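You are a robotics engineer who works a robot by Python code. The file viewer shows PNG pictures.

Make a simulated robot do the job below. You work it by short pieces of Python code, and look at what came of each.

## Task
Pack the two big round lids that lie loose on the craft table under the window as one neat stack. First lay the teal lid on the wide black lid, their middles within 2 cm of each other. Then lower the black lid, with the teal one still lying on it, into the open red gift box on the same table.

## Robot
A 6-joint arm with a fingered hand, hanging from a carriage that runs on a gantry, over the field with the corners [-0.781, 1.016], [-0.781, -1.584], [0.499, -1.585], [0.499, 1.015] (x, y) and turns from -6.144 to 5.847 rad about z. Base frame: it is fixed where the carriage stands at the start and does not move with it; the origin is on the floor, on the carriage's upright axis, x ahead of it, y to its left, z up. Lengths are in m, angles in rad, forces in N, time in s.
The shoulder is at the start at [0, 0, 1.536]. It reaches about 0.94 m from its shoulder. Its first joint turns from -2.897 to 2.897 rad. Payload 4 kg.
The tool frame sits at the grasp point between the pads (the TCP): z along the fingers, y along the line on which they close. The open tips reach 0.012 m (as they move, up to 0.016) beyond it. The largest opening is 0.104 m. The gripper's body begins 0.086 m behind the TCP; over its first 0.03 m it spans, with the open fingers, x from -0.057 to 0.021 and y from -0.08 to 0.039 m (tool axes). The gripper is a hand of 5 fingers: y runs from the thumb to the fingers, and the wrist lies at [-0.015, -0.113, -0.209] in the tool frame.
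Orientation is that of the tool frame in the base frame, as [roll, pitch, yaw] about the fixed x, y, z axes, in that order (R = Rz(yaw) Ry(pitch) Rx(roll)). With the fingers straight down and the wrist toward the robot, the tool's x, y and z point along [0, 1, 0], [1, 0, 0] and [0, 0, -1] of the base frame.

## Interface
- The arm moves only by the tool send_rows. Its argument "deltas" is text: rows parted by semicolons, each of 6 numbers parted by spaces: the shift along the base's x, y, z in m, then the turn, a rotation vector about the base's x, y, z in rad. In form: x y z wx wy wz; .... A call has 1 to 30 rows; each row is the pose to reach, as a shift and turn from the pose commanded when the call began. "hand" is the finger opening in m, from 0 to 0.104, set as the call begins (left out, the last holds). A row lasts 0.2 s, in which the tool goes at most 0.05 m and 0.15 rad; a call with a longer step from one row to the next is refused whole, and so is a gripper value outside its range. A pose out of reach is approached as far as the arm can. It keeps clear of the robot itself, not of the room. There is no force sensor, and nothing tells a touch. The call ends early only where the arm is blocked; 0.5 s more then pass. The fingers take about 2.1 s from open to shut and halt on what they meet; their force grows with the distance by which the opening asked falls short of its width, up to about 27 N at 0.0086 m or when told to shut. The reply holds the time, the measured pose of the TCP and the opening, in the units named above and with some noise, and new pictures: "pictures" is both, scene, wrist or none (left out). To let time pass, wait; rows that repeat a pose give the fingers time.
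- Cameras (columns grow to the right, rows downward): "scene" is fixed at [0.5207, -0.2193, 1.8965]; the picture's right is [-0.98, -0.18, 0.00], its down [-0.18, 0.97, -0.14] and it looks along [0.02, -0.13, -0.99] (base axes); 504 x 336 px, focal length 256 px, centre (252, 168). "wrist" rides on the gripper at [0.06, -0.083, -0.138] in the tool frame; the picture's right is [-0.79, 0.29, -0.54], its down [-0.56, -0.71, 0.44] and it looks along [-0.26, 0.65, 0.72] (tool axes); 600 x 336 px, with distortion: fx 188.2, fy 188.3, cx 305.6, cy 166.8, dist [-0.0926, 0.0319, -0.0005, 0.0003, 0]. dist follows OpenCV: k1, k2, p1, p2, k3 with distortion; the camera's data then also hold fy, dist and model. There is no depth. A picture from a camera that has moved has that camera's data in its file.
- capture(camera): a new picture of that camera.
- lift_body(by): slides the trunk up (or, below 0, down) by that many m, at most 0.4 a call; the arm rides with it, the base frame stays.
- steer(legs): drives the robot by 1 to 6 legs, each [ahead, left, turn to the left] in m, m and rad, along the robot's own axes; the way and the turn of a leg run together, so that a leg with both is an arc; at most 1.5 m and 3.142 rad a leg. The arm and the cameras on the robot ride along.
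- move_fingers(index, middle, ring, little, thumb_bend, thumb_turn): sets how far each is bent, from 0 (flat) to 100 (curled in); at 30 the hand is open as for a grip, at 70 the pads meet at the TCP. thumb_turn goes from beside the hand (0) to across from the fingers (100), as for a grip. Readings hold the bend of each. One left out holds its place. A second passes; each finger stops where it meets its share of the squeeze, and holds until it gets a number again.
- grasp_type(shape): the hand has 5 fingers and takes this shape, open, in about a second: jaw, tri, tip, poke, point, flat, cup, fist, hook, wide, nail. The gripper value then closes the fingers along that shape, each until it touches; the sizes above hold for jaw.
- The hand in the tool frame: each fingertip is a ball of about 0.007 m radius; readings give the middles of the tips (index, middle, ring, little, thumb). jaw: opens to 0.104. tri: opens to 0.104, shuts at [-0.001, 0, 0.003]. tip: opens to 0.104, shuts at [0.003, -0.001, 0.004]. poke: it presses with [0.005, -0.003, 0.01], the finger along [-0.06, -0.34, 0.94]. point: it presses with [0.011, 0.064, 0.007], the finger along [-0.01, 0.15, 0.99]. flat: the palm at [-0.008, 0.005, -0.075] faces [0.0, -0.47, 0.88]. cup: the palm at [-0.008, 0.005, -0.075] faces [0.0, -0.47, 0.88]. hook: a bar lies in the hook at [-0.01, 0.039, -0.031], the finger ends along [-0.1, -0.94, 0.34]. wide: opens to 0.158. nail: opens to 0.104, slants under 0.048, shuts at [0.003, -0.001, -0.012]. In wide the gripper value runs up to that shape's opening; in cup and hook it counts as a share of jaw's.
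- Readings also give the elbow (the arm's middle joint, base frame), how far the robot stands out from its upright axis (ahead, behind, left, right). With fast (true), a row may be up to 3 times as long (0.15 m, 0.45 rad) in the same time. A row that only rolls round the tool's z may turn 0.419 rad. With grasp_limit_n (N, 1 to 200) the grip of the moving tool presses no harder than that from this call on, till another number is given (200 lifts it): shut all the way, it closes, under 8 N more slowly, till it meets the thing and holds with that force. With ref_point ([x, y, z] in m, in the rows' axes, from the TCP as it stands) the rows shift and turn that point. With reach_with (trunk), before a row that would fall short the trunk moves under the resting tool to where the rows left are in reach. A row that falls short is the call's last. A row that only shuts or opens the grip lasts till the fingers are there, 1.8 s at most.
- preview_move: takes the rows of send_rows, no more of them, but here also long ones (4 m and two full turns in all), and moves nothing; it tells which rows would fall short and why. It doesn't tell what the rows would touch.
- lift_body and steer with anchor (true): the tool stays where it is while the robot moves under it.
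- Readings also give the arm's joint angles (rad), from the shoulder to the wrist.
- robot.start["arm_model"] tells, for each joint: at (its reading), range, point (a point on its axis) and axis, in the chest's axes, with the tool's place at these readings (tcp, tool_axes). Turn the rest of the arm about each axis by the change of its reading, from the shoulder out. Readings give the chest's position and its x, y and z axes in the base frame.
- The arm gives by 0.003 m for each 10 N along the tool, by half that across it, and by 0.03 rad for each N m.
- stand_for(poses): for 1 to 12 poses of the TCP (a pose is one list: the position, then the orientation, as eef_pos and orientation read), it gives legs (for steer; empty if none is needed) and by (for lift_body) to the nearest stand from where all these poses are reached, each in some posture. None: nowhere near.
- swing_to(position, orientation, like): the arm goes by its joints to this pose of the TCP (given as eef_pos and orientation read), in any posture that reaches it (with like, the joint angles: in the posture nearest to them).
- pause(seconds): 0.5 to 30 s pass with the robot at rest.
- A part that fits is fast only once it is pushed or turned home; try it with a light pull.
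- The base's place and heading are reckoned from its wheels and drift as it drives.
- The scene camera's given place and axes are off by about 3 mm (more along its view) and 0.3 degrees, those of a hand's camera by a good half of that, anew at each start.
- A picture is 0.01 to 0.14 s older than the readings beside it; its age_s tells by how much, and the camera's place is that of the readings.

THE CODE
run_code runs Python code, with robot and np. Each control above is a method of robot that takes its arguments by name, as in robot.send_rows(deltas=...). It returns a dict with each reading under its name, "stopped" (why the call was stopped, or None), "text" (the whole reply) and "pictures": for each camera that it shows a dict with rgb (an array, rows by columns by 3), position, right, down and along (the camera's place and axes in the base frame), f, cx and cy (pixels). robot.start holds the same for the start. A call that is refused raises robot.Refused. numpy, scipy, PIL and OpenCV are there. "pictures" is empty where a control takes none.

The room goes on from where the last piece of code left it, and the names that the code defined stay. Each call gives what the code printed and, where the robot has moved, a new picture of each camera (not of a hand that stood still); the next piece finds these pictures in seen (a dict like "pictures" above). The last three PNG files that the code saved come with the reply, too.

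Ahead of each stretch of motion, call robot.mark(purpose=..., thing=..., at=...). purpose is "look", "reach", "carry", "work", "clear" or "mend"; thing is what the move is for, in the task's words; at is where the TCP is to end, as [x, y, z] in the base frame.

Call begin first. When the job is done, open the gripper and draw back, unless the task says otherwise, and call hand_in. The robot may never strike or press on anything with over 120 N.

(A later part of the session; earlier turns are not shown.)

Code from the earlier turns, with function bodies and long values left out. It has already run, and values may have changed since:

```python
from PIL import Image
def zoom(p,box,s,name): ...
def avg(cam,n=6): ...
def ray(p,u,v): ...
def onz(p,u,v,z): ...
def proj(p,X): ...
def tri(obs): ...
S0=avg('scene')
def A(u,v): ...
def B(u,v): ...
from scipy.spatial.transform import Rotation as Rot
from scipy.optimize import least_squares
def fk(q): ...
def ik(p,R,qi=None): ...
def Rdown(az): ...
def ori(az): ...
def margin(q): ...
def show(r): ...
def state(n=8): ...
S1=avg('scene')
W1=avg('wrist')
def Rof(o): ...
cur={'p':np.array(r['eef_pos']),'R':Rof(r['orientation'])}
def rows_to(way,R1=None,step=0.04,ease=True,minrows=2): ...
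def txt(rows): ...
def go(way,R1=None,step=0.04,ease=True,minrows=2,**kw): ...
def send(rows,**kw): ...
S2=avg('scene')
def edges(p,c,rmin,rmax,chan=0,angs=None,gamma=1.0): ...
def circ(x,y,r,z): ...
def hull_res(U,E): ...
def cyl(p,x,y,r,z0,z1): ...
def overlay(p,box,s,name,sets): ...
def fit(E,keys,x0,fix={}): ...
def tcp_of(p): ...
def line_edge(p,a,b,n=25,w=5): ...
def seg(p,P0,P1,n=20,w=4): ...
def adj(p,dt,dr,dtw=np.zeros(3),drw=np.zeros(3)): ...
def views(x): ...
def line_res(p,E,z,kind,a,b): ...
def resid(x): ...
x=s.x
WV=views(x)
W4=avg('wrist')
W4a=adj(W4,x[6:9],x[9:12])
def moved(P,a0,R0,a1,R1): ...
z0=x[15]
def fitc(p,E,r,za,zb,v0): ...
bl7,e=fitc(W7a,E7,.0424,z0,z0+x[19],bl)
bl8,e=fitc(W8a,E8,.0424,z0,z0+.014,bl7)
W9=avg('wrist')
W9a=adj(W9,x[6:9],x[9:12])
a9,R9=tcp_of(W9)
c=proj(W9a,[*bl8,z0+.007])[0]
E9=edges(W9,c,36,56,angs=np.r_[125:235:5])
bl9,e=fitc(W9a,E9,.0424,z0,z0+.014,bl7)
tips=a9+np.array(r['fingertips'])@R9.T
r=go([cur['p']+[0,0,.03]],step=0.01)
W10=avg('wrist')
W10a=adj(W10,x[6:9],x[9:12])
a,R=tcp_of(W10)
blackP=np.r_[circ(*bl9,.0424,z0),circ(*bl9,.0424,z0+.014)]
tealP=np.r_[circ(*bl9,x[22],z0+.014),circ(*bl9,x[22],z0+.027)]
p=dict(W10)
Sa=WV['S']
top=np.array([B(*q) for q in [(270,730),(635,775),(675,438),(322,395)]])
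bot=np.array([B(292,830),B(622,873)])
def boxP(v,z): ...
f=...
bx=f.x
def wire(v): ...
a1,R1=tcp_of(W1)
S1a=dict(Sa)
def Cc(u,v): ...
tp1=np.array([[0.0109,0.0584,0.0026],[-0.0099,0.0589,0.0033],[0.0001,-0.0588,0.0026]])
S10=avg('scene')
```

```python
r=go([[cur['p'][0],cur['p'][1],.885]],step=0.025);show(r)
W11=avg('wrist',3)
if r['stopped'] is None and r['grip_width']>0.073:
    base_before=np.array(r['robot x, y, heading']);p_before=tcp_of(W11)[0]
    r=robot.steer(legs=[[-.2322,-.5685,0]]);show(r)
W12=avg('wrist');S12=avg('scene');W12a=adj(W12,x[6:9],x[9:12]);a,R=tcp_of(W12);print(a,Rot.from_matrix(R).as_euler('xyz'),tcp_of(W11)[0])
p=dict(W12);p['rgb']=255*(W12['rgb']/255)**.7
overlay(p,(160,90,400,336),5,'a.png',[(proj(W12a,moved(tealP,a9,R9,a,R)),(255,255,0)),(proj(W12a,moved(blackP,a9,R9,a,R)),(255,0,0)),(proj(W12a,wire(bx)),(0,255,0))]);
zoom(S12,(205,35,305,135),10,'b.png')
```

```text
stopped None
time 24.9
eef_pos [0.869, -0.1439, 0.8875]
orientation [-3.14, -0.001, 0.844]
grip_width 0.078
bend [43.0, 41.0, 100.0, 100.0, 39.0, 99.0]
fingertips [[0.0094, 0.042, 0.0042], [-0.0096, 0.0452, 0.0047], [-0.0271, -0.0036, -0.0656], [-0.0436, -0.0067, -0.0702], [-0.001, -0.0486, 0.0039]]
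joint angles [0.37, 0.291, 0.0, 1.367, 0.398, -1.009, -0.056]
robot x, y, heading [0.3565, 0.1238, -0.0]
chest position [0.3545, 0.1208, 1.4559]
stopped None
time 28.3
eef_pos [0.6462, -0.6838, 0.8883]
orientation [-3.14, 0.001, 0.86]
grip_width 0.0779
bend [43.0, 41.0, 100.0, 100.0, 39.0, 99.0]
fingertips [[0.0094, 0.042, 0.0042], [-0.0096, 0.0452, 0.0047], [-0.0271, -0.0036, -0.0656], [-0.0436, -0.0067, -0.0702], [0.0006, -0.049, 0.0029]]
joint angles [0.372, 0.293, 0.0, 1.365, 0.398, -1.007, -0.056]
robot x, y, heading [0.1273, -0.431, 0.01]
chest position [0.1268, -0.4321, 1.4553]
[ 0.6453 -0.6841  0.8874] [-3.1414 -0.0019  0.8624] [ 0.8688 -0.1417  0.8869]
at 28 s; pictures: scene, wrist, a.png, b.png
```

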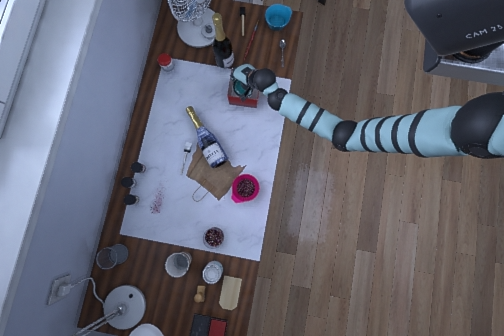

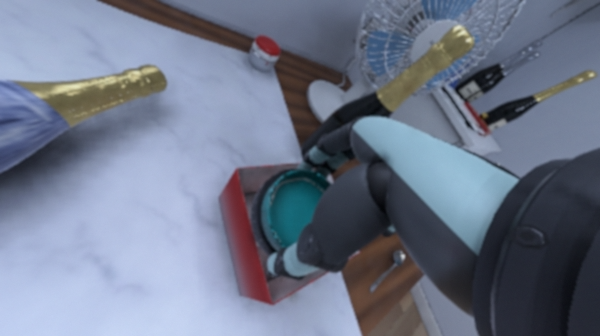

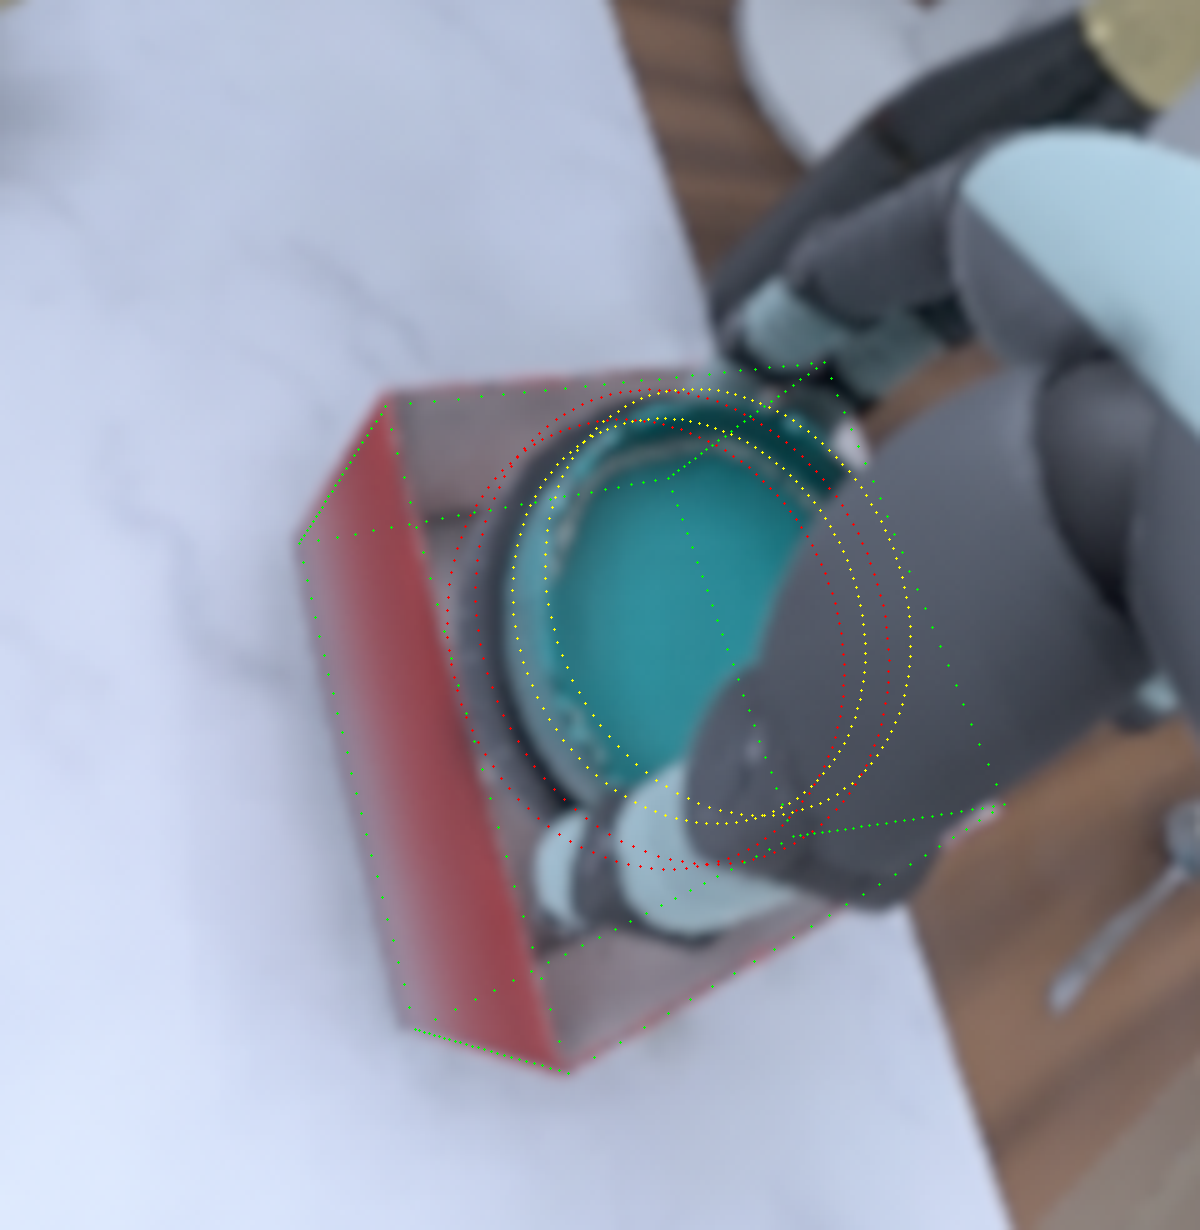

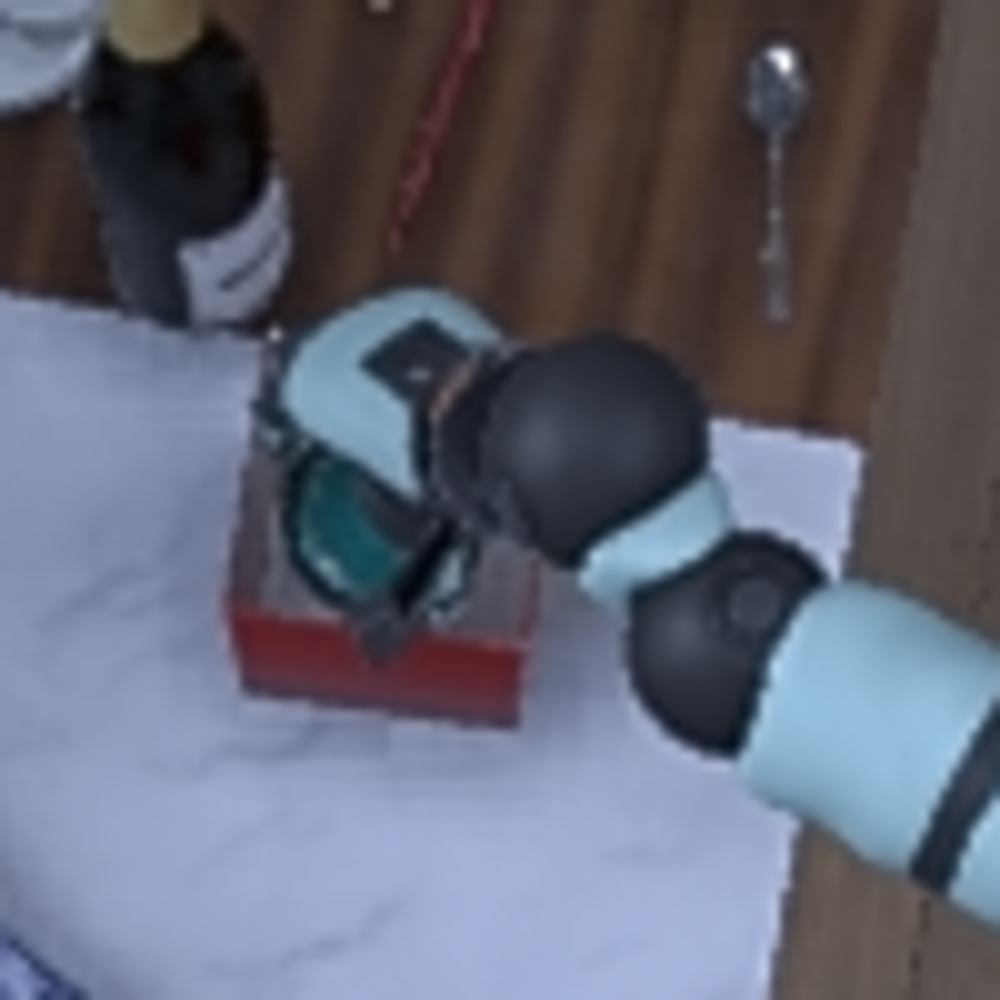

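```python
def Z(u,v): return (160+u/5-.5,90+v/5-.5)
def boxP2(v,z):
    c,s_=np.cos(v[2]),np.sin(v[2])
    return np.array([[v[0]+c*i*v[3]/2-s_*j*v[5]/2,v[1]+s_*i*v[3]/2+c*j*v[5]/2,z] for i,j in [(1,1),(-1,1),(-1,-1),(1,-1)]])
def ptline(p,P,Q,uv):
    U=proj(p,P+np.linspace(0,1,400)[:,None]*(Q-P));d=np.linalg.norm(U-uv,axis=1);i=min(np.argmin(d),398);t=U[i+1]-U[i];t/=np.linalg.norm(t);e=uv-U[i];return t[0]*e[1]-t[1]*e[0]
def rb(v):
    T=boxP2(v,v[4]);Bo=boxP2(v,z0)
    return np.r_[(proj(W12a,T[:3])-[Z(385,390),Z(565,1076),Z(1003,812)]).ravel(),(proj(W12a,Bo[:2])-[Z(294,543),Z(401,1027)]).ravel(),ptline(W12a,T[0],T[3],np.array(Z(670,366))),ptline(W12a,T[1],T[2],np.array(Z(840,912))),(v[3]-v[5])/.002]
f=least_squares(rb,np.r_[bx,.13],x_scale=.001,diff_step=1e-4);b2=f.x;print(b2,f.fun)
def wire2(v):
    T=boxP2(v,v[4]);Bo=boxP2(v,z0);t=np.linspace(0,1,40)[:,None]
    return np.vstack([a_+(b_-a_)*t for i in range(4) for a_,b_ in ((T[i],T[(i+1)%4]),(Bo[i],Bo[(i+1)%4]),(T[i],Bo[i]))])
overlay(p,(200,140,380,320),6,'a.png',[(proj(W12a,wire2(b2)),(0,255,0))]);
# best place and heading of the hand in the box
out=np.array([(-.02,.070),(-.002,.070),(.02,.064),(-.058,.018),(-.052,.028),(-.035,.04),(.007,-.063),(-.007,-.063),(0,-.066),(.021,-.05),(-.02,-.05),(-.05,-.02)])
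out=np.r_[out,circ(-.002,-.003,.042,0)[:,:2]]
for az in (-52,-47,-44,-42,-40,-37,-32):
    P=(Rdown(az)@np.c_[out,np.zeros(len(out))].T).T[:,:2];c,s_=np.cos(b2[2]),np.sin(b2[2]);M=np.array([[c,s_],[-s_,c]]);Q=P@M.T
    mid=(Q.max(0)+Q.min(0))/2;print(az,Q.max(0)-Q.min(0),b2[:2]-M.T@mid)
```

```text
[ 0.642  -0.7137  0.0416  0.1288  0.8502  0.1268] [ 0.0366  0.2375 -0.4299 -0.2817  0.7852 -0.4288 -0.2523 -0.1438 -0.0341
  0.0903 -0.5497 -0.0352  0.9756]
-52 [0.1058 0.1238] [ 0.6411 -0.7071]
-47 [0.1078 0.1185] [ 0.6388 -0.7069]
-44 [0.1086 0.1152] [ 0.6374 -0.707 ]
-42 [0.1096 0.1132] [ 0.6368 -0.7073]
-40 [0.112  0.1112] [ 0.637  -0.7075]
-37 [0.1153 0.1078] [ 0.6373 -0.7079]
-32 [0.1201 0.1043] [ 0.6377 -0.7073]
at 28 s; pictures: a.png
```

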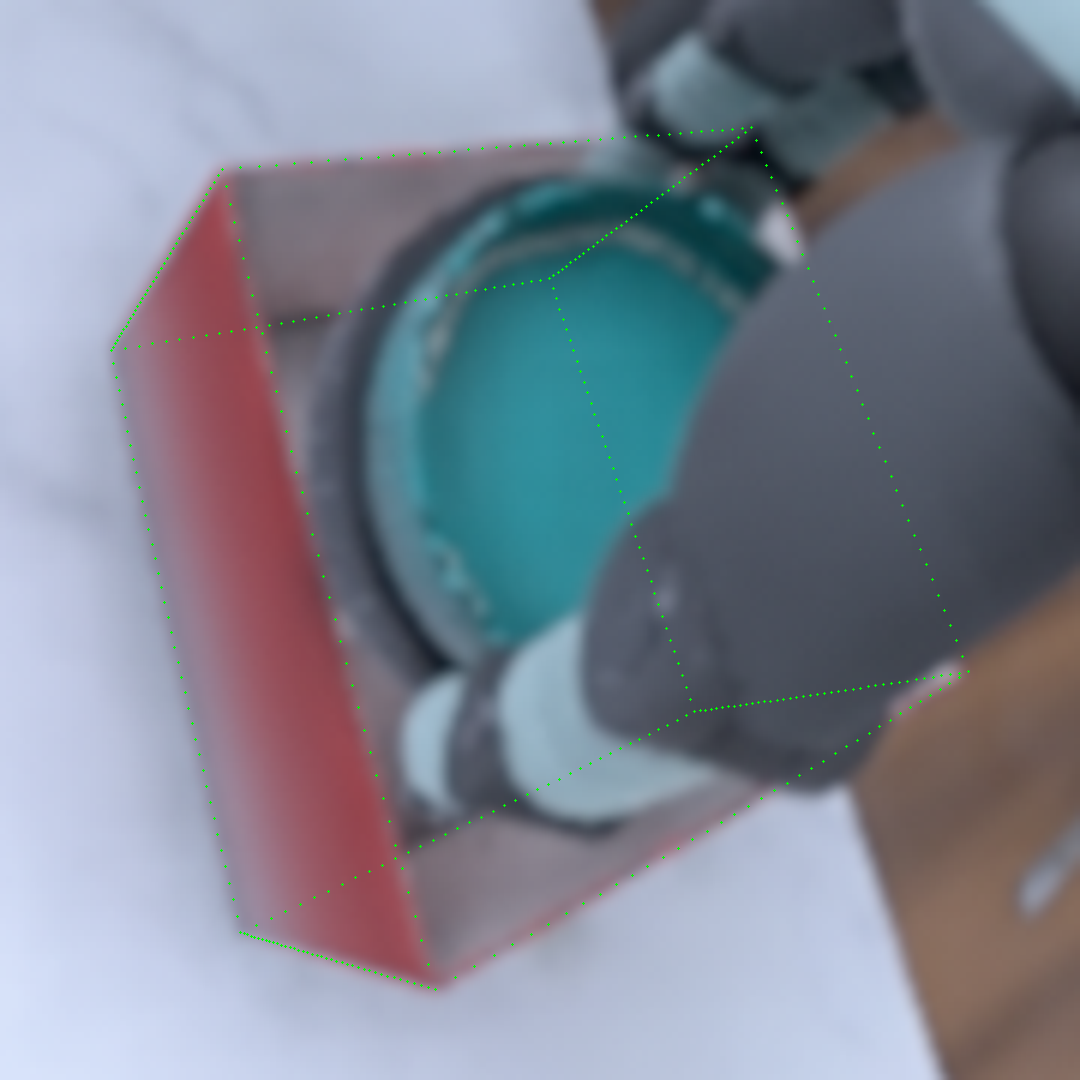

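```python
cur['p']=np.array([.6455,-.6840,.8870]);cur['R']=R.copy()
d=np.array([.637,-.7074,0])-np.r_[cur['p'][:2],0]
rows=np.array([np.r_[d*k+[0,0,h],0,0,0] for k,h in [(.25,0),(.65,-.002),(.93,-.007),(1,-.017),(1,-.031),(1,-.046),(1,-.059),(1,-.067)]])
print(robot.preview_move(deltas=txt(np.r_[rows,[np.r_[d+[0,0,-.095],0,0,0]],[np.r_[d+[0,0,-.122],0,0,0]]]))['text'])
robot.mark(purpose='carry',thing='black lid with the teal lid on it',at=[.637,-.7074,.7675])
r=send(rows);show(r)
W13=avg('wrist');S13=avg('scene');W13a=adj(W13,x[6:9],x[9:12]);a,R=tcp_of(W13);print(a,Rot.from_matrix(R).as_euler('xyz'))
p=dict(W13);p['rgb']=255*(W13['rgb']/255)**.7
overlay(p,(160,60,460,336),4,'a.png',[(proj(W13a,wire2(b2)),(0,255,0))]);
zoom(S13,(215,55,285,120),14,'b.png')
```

```text
every row is in reach
fingertips at the last pose, as now bent (base frame): [[0.676, -0.729, 0.761], [0.666, -0.745, 0.761], [0.618, -0.726, 0.831], [0.605, -0.736, 0.835], [0.601, -0.676, 0.762]]
stopped None
time 30.3
eef_pos [0.6392, -0.7094, 0.8211]
orientation [-3.14, 0.001, 0.86]
grip_width 0.0779
bend [43.0, 41.0, 100.0, 100.0, 39.0, 99.0]
fingertips [[0.0094, 0.042, 0.0042], [-0.0103, 0.0429, 0.004], [-0.0271, -0.0036, -0.0656], [-0.0436, -0.0067, -0.0702], [0.0006, -0.049, 0.0029]]
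joint angles [0.452, 0.319, 0.0, 1.119, 0.234, -0.798, 0.051]
robot x, y, heading [0.1272, -0.4314, 0.01]
chest position [0.1267, -0.4325, 1.4553]
[ 0.6377 -0.7089  0.8218] [ 3.1402 -0.0005  0.8619]
at 30 s; pictures: scene, wrist, a.png, b.png
```

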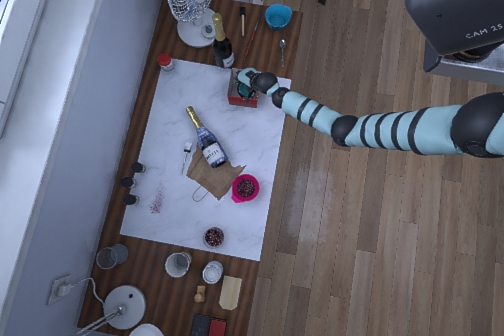

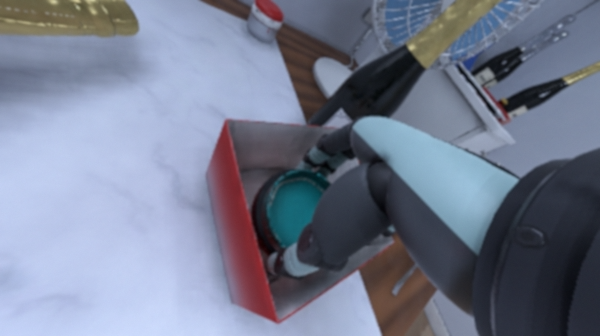

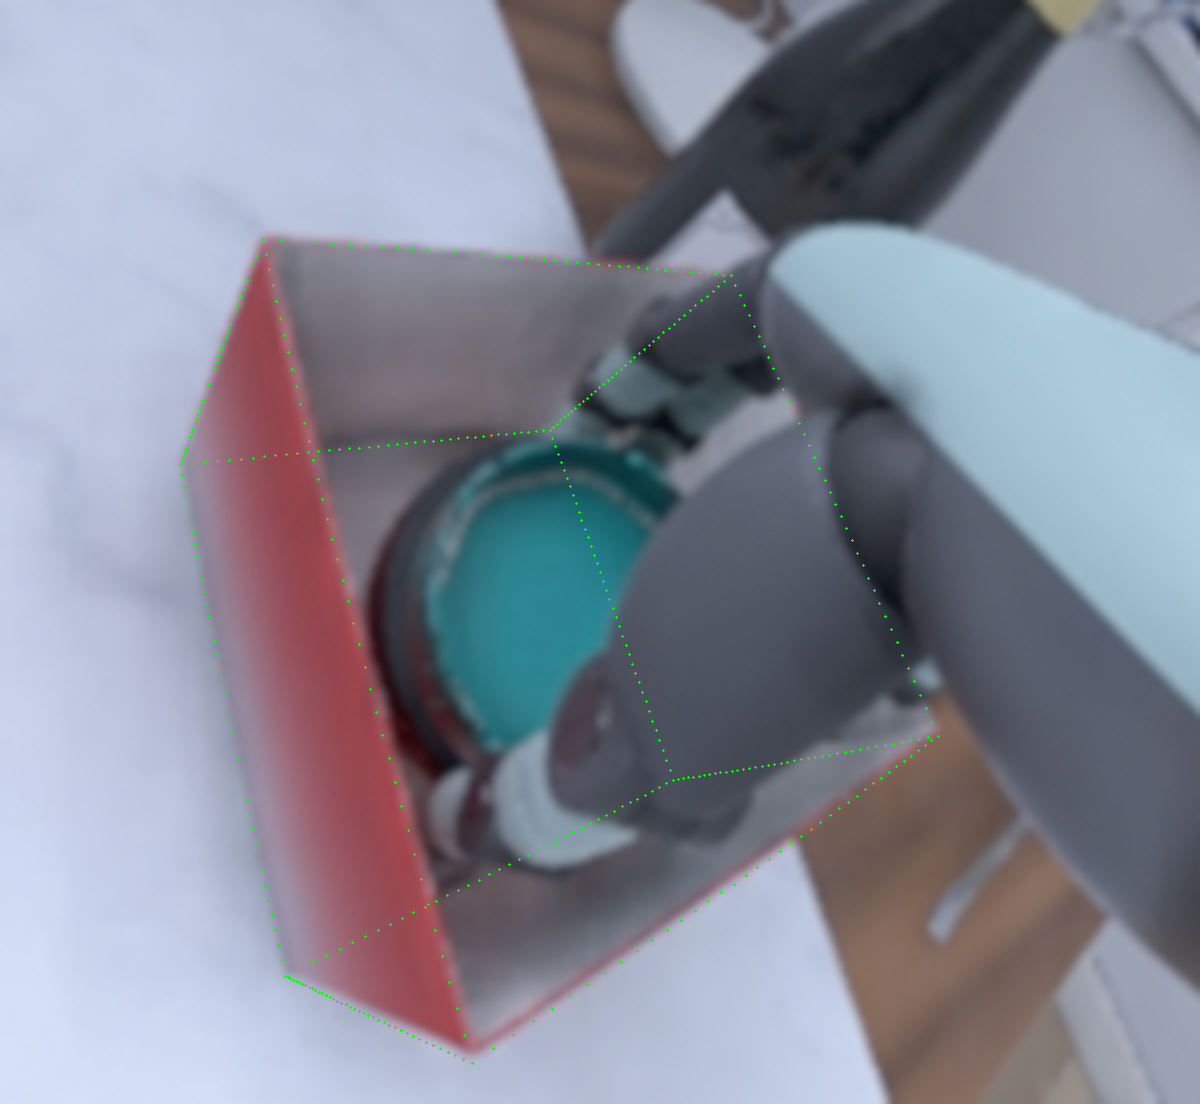

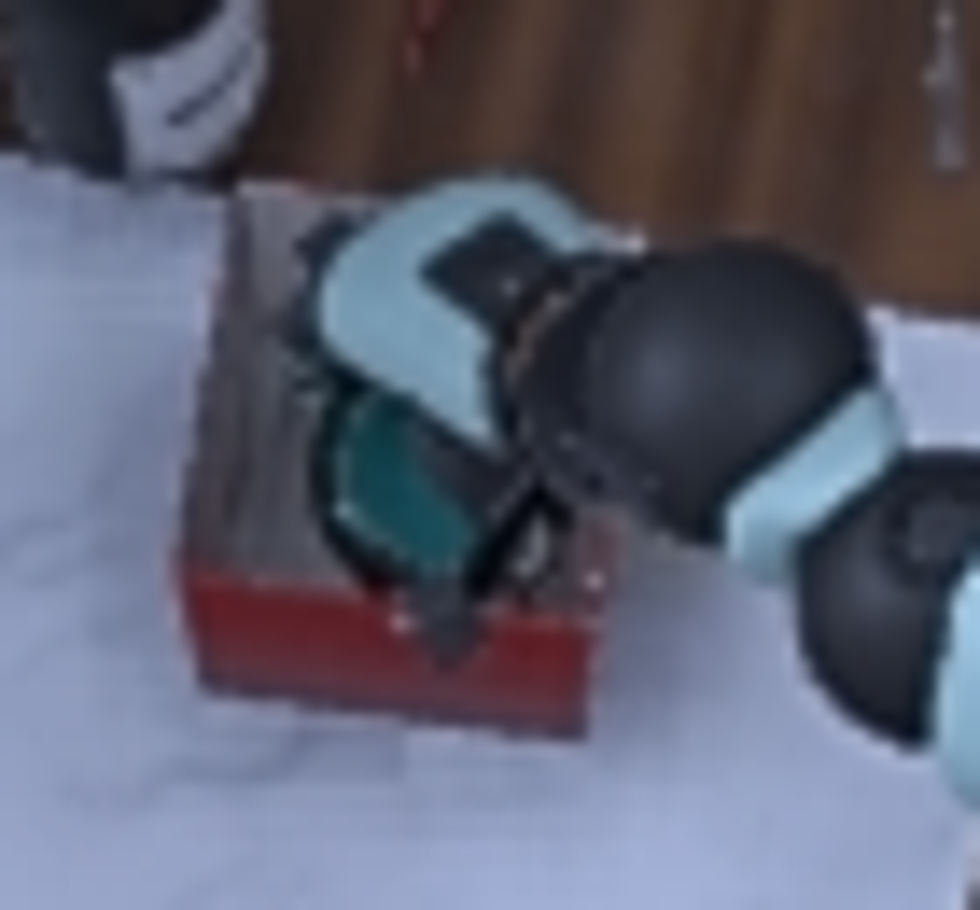

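```python
def Y(u,v): return (160+u/4-.5,60+v/4-.5)
def rb2(v):
    T=boxP2(v,v[4]);Bo=boxP2(v,z0)
    return np.r_[(proj(W13a,T[:2])-[Y(264,236),Y(473,1056)]).ravel(),(proj(W13a,Bo[:2])-[Y(180,465),Y(287,972)]).ravel(),ptline(W13a,T[0],T[3],np.array(Y(660,264))),ptline(W13a,T[1],T[2],np.array(Y(790,838))),ptline(W13a,T[1],T[2],np.array(Y(925,742))),(v[3]-v[5])/.002,(v[3]-.129)/.002,(v[4]-.85)/.002]
f=least_squares(rb2,b2,x_scale=.001,diff_step=1e-4);b3=f.x;print(b3,f.fun)
want=b3[:2]+np.array([-.005,.0063]);d=np.clip(want-a[:2],-.003,.003);print(want,d)
rows=np.array([np.r_[d*k,h,0,0,0] for k,h in [(.5,-.007),(1,-.017),(1,-.028),(1,-.038),(1,-.045),(1,-.050),(1,-.053)]])
r=send(rows);show(r)
W14=avg('wrist');S14=avg('scene');W14a=adj(W14,x[6:9],x[9:12]);a,R=tcp_of(W14);print(a,Rot.from_matrix(R).as_euler('xyz'),cur['p'])
p=dict(W14);p['rgb']=255*(W14['rgb']/255)**.7
overlay(p,(130,20,460,336),3,'a.png',[(proj(W14a,wire2(b3)),(0,255,0))]);
overlay(p,(220,140,360,310),6,'c.png',[(proj(W14a,moved(tealP,a9,R9,a,R)),(255,255,0)),(proj(W14a,moved(blackP,a9,R9,a,R)),(255,0,0))]);
zoom(S14,(215,55,285,120),14,'b.png')
```

```text
[ 0.6428 -0.7147  0.0443  0.1286  0.8506  0.1286] [-0.3268 -0.1059  0.2516 -0.012   0.1888 -0.451  -0.1689 -0.0144 -0.5727
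 -0.2277  0.2403 -0.0001 -0.2159  0.2914]
[ 0.6378 -0.7084] [0.0002 0.0005]
stopped None
time 32.1
eef_pos [0.6391, -0.7106, 0.7697]
orientation [-3.135, 0.0, 0.862]
grip_width 0.0764
bend [43.0, 42.0, 100.0, 100.0, 39.0, 99.0]
fingertips [[0.0094, 0.042, 0.0042], [-0.0103, 0.0429, 0.004], [-0.0271, -0.0036, -0.0656], [-0.0436, -0.0067, -0.0702], [-0.0004, -0.0503, 0.0038]]
joint angles [0.459, 0.394, 0.0, 0.834, 0.188, -0.599, 0.106]
robot x, y, heading [0.1272, -0.4314, 0.01]
chest position [0.1268, -0.4325, 1.4554]
[ 0.6392 -0.7088  0.7703] [-3.1372 -0.0018  0.8626] [ 0.6372 -0.7069  0.767 ]
at 32 s; pictures: scene, wrist, a.png, c.png, b.png
```

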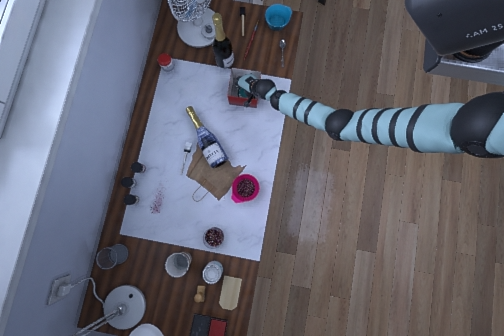

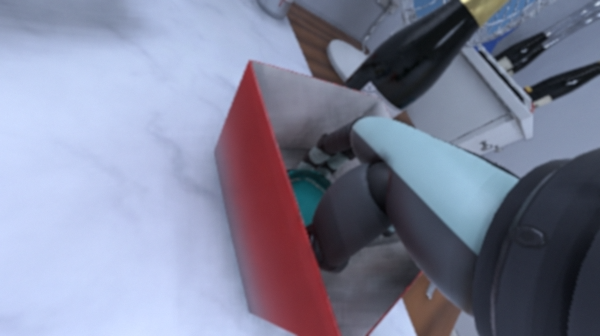

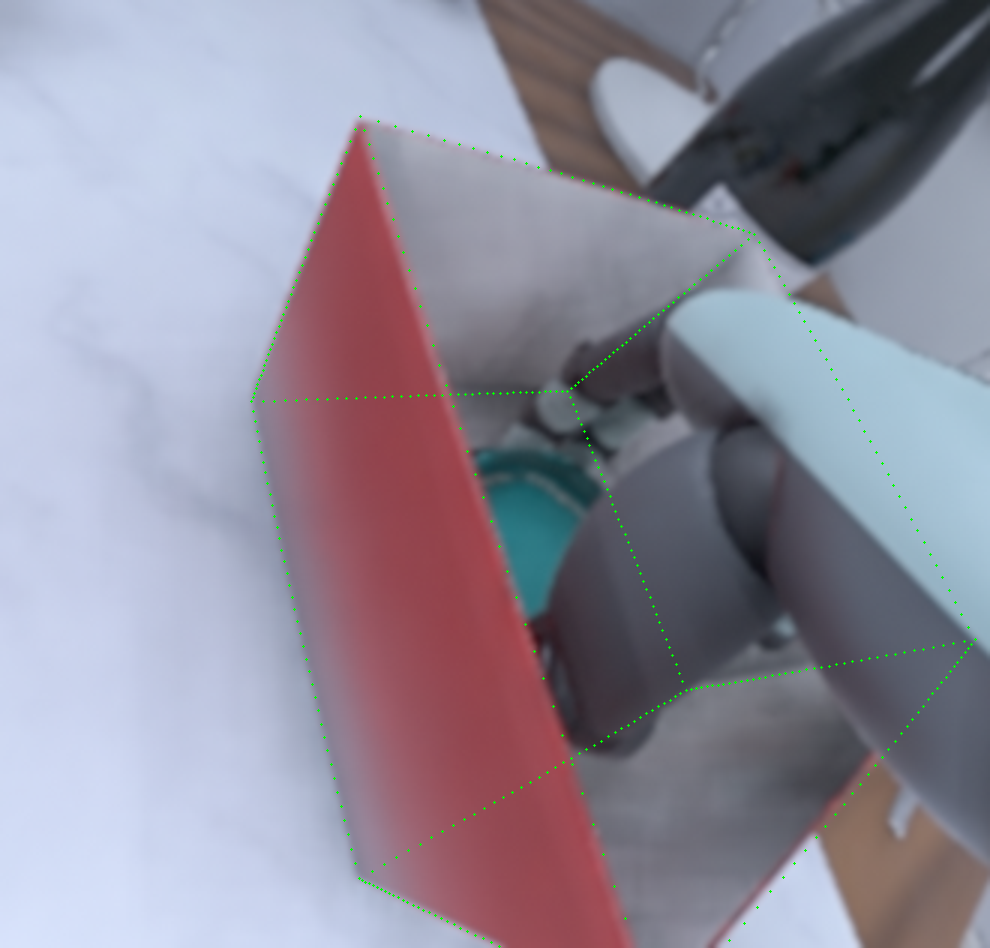

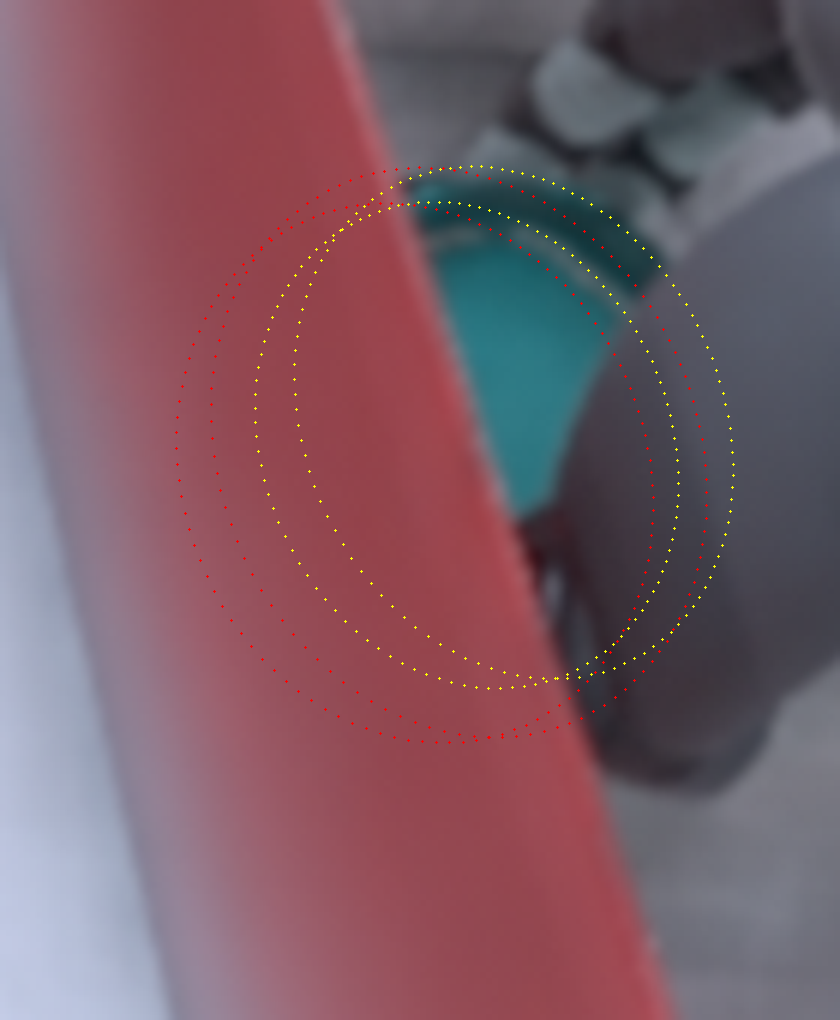

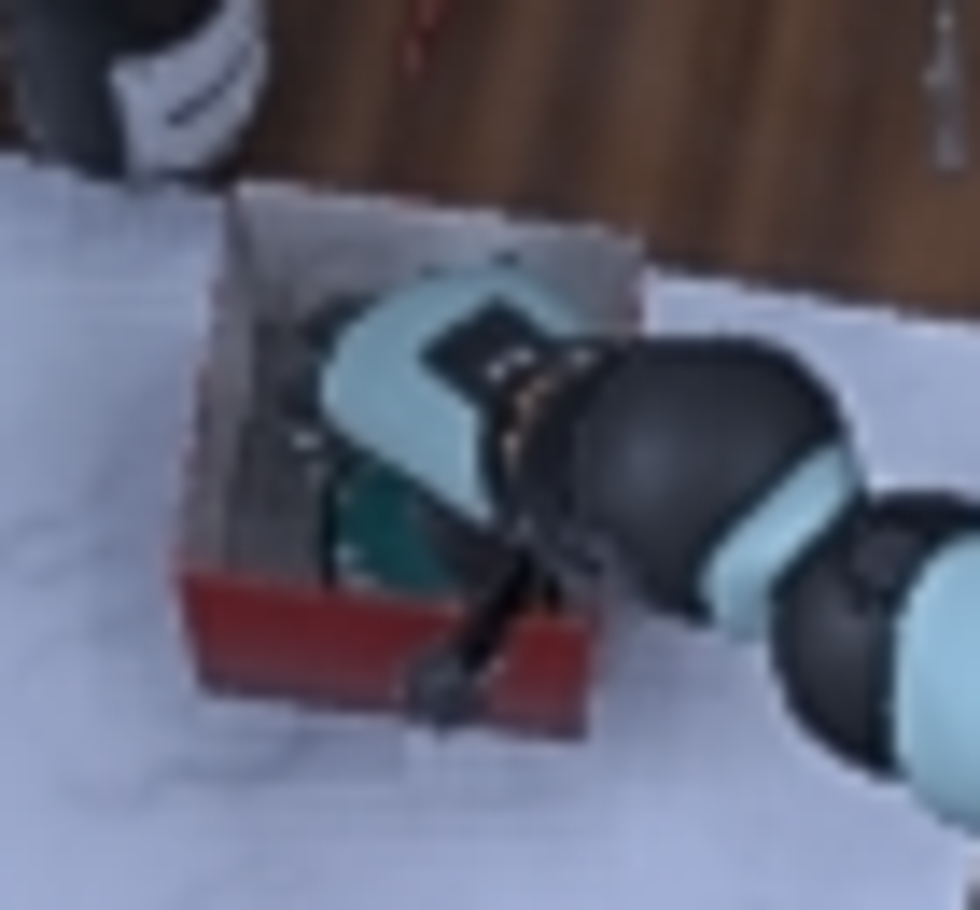

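```python
robot.mark(purpose='clear',thing='black lid with the teal lid on it',at=[.637,-.707,.90])
r=send(np.zeros((1,6)),hand=0.096);show(r)
W15=avg('wrist');S15=avg('scene');W15a=adj(W15,x[6:9],x[9:12]);a,R=tcp_of(W15);print(a,Rot.from_matrix(R).as_euler('xyz'),cur['p'])
p=dict(W15);p['rgb']=255*(W15['rgb']/255)**.7
overlay(p,(220,140,360,310),6,'c.png',[(proj(W15a,moved(tealP,a9,R9,a,R)),(255,255,0)),(proj(W15a,moved(blackP,a9,R9,a,R)),(255,0,0))]);
zoom(S15,(215,55,285,120),14,'b.png')
```

```text
stopped None
time 33.6
eef_pos [0.6386, -0.7093, 0.7666]
orientation [-3.139, -0.001, 0.86]
grip_width 0.096
bend [33.0, 33.0, 95.0, 96.0, 33.0, 98.0]
fingertips [[0.0106, 0.0547, 0.0042], [-0.0102, 0.0553, 0.0041], [-0.0262, -0.0084, -0.0563], [-0.0422, -0.0091, -0.0621], [-0.0004, -0.0552, 0.0032]]
joint angles [0.459, 0.393, 0.0, 0.827, 0.19, -0.585, 0.108]
robot x, y, heading [0.1272, -0.4314, 0.01]
chest position [0.1267, -0.4325, 1.4552]
[ 0.6378 -0.7083  0.7667] [-3.1412  0.0012  0.862 ] [ 0.6372 -0.7069  0.767 ]
at 34 s; pictures: scene, wrist, c.png, b.png
```

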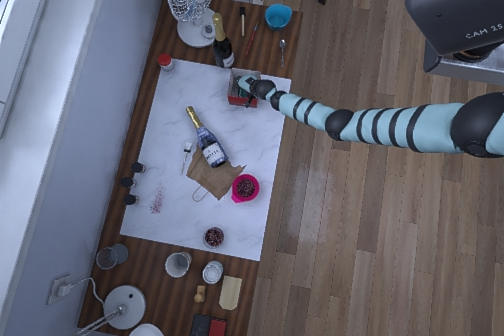

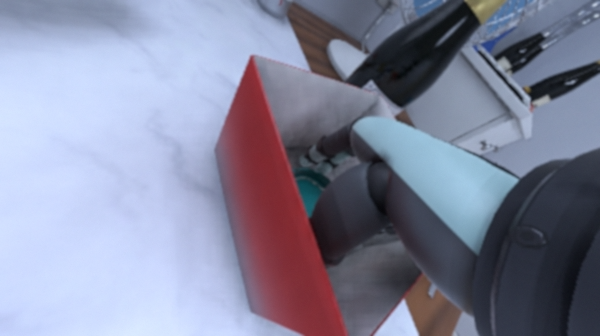

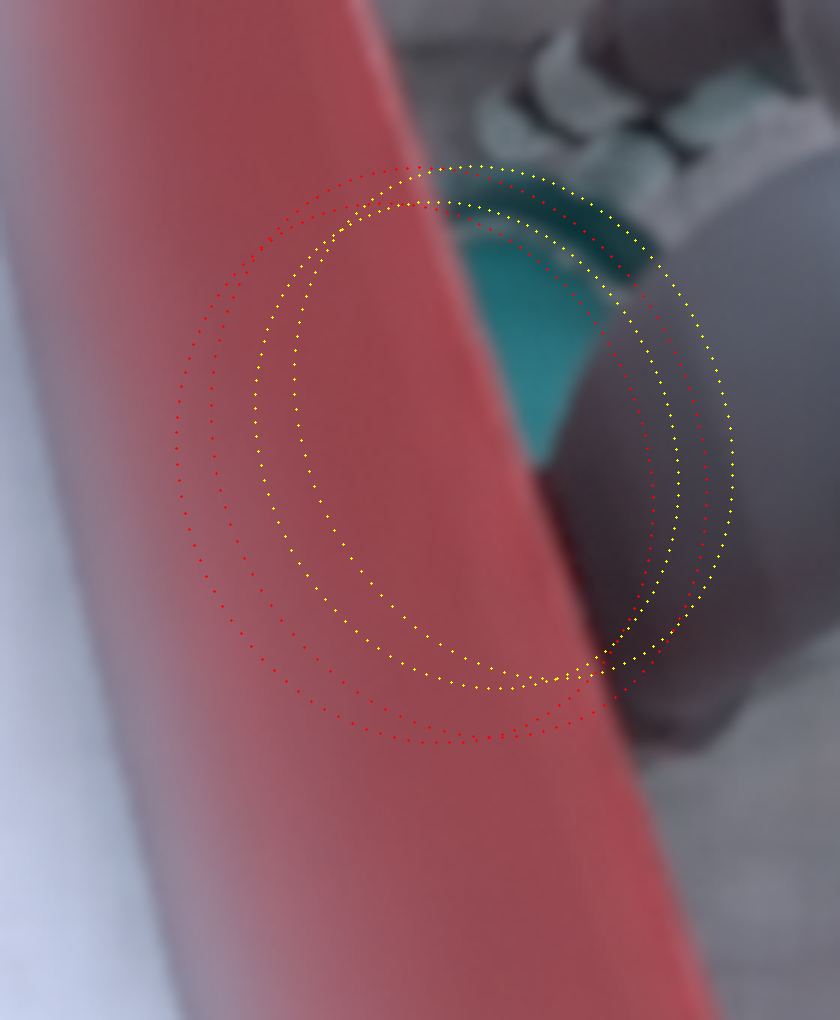

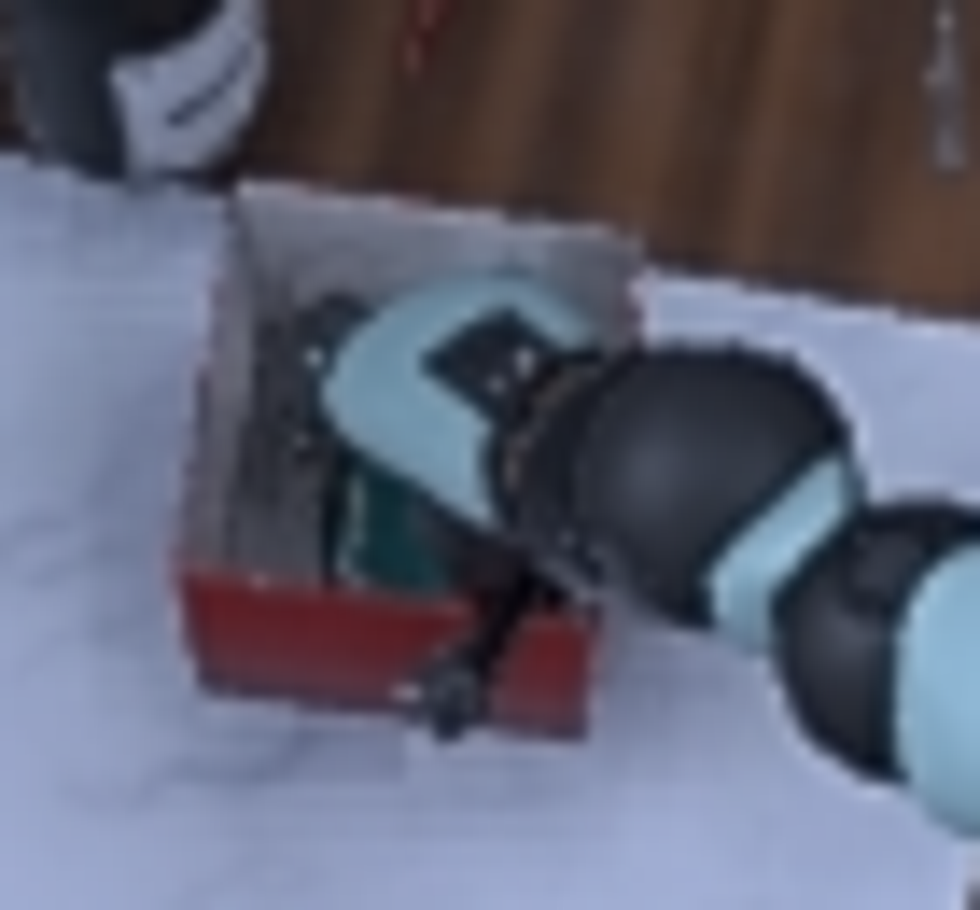

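```python
pts=[(0,0,.006),(0,0,.018),(0,0,.036),(0,0,.058),(0,0,.082),(0,0,.106),(-.004,.001,.130),(-.02,.004,.150),(-.048,.010,.162),(-.082,.017,.168),(-.112,.023,.17),(-.132,.027,.17),(-.14,.029,.17)]
rows=np.c_[np.array(pts),np.zeros((len(pts),3))]
pv=robot.preview_move(deltas=txt(rows));print(pv['text'])
if 'every row' in pv['text']:
    robot.mark(purpose='clear',thing='red gift box',at=list(cur['p']+pts[-1]))
    r=send(rows);show(r)
W16=avg('wrist');S16=avg('scene',10)
p=dict(S16);p['rgb']=255*(S16['rgb']/255)**.7
zoom(p,(215,55,285,120),14,'b.png')
zoom(W16,(150,40,420,260),4,'a.png')
D=np.abs(S16['rgb']-S0['rgb']*S16['rgb'].mean()/S0['rgb'].mean()).max(2)
Image.fromarray(np.hstack([S0['rgb'][:,80:330],S16['rgb'][:,80:330],np.repeat(np.clip(D*3,0,255)[:,80:330,None],3,2)]).astype(np.uint8)).resize((1500,672),Image.BICUBIC).save('c.png')
```

```text
every row is in reach
fingertips at the last pose, as now bent (base frame): [[0.547, -0.706, 0.933], [0.534, -0.722, 0.933], [0.475, -0.693, 0.993], [0.464, -0.705, 0.999], [0.456, -0.642, 0.934]]
stopped None
time 36.6
eef_pos [0.4965, -0.6811, 0.9365]
orientation [-3.139, -0.001, 0.86]
grip_width 0.096
bend [33.0, 33.0, 95.0, 96.0, 33.0, 98.0]
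fingertips [[0.0106, 0.0547, 0.0042], [-0.0102, 0.0553, 0.0041], [-0.0262, -0.0084, -0.0563], [-0.042, -0.0098, -0.0624], [-0.0004, -0.0552, 0.0032]]
joint angles [0.517, -0.052, 0.0, 1.953, 0.396, -1.243, -0.209]
robot x, y, heading [0.1272, -0.4314, 0.01]
chest position [0.1267, -0.4324, 1.4553]
at 37 s; pictures: scene, wrist, b.png, a.png, c.png
```

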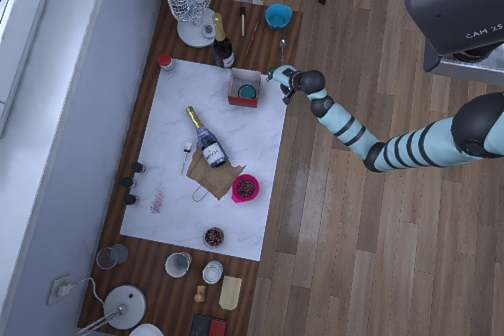

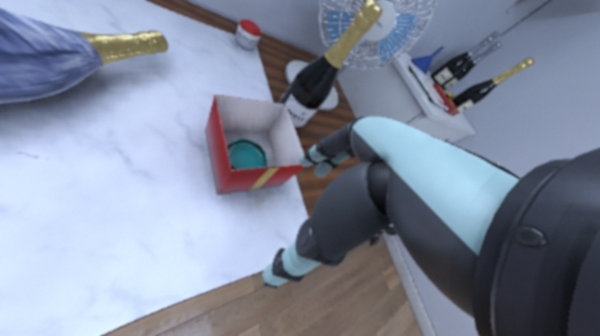

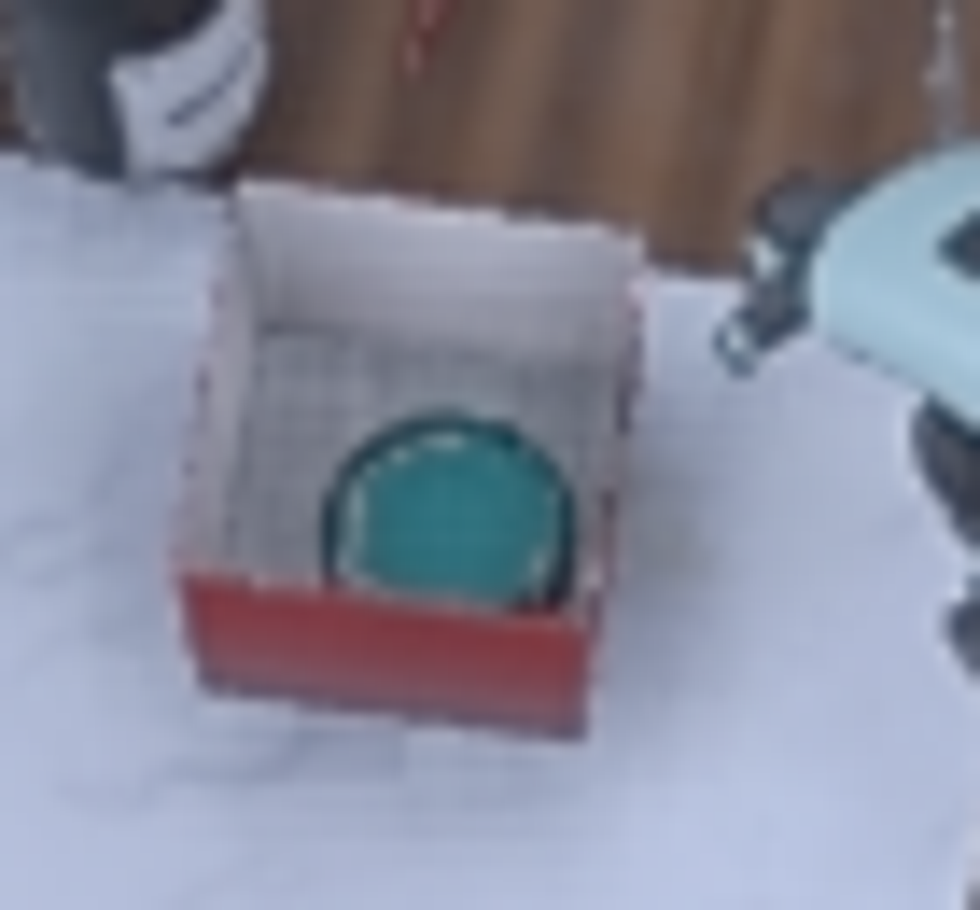

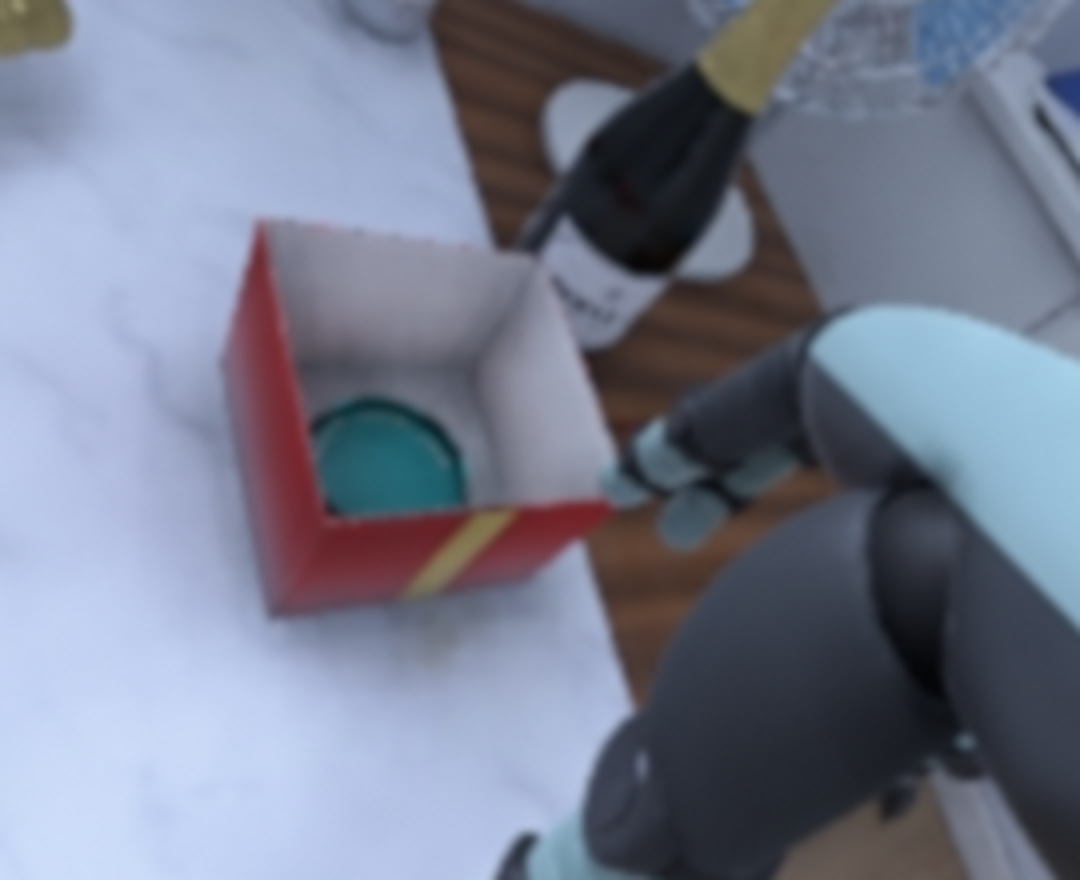

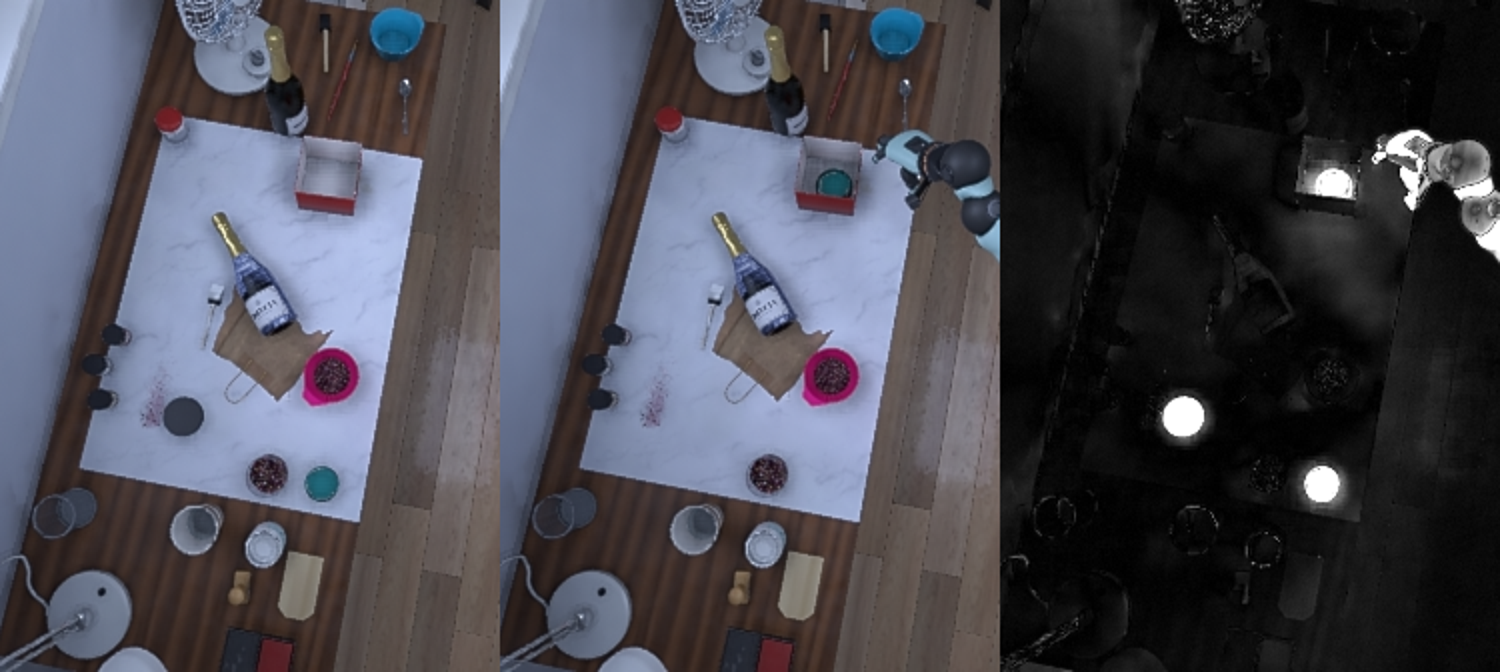

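```python
Sf=dict(Sa);Sf['rgb']=255*(S16['rgb']/255)**.7
def Q(u,v): return (215+u/14-.5,55+v/14-.5)
zf=z0+.004
pb=np.array([Q(*q) for q in [(322,570),(320,520),(345,455),(400,418),(450,408),(520,425),(565,475),(580,530),(572,585)]])
pt=np.array([Q(*q) for q in [(340,555),(342,505),(375,450),(445,422),(515,435),(558,495),(558,550),(535,592)]])
cb,eb=fitc(Sf,pb,.0415,zf,zf+.014,[.635,-.705]);ct,et=fitc(Sf,pt,.0363,zf+.014,zf+.027,[.635,-.705])
print(cb,eb,ct,et,'offset',np.linalg.norm(cb-ct))
overlay(Sf,(222,62,270,112),18,'a.png',[(cyl(Sf,*cb,.0415,zf,zf+.014),(255,0,0)),(cyl(Sf,*ct,.0363,zf+.014,zf+.027),(255,255,0))]);
```

```text
[ 0.6306 -0.7127] 0.23514228435567158 [ 0.6297 -0.7079] 0.22908576272200953 offset 0.004847052426690741
at 37 s; pictures: a.png
```

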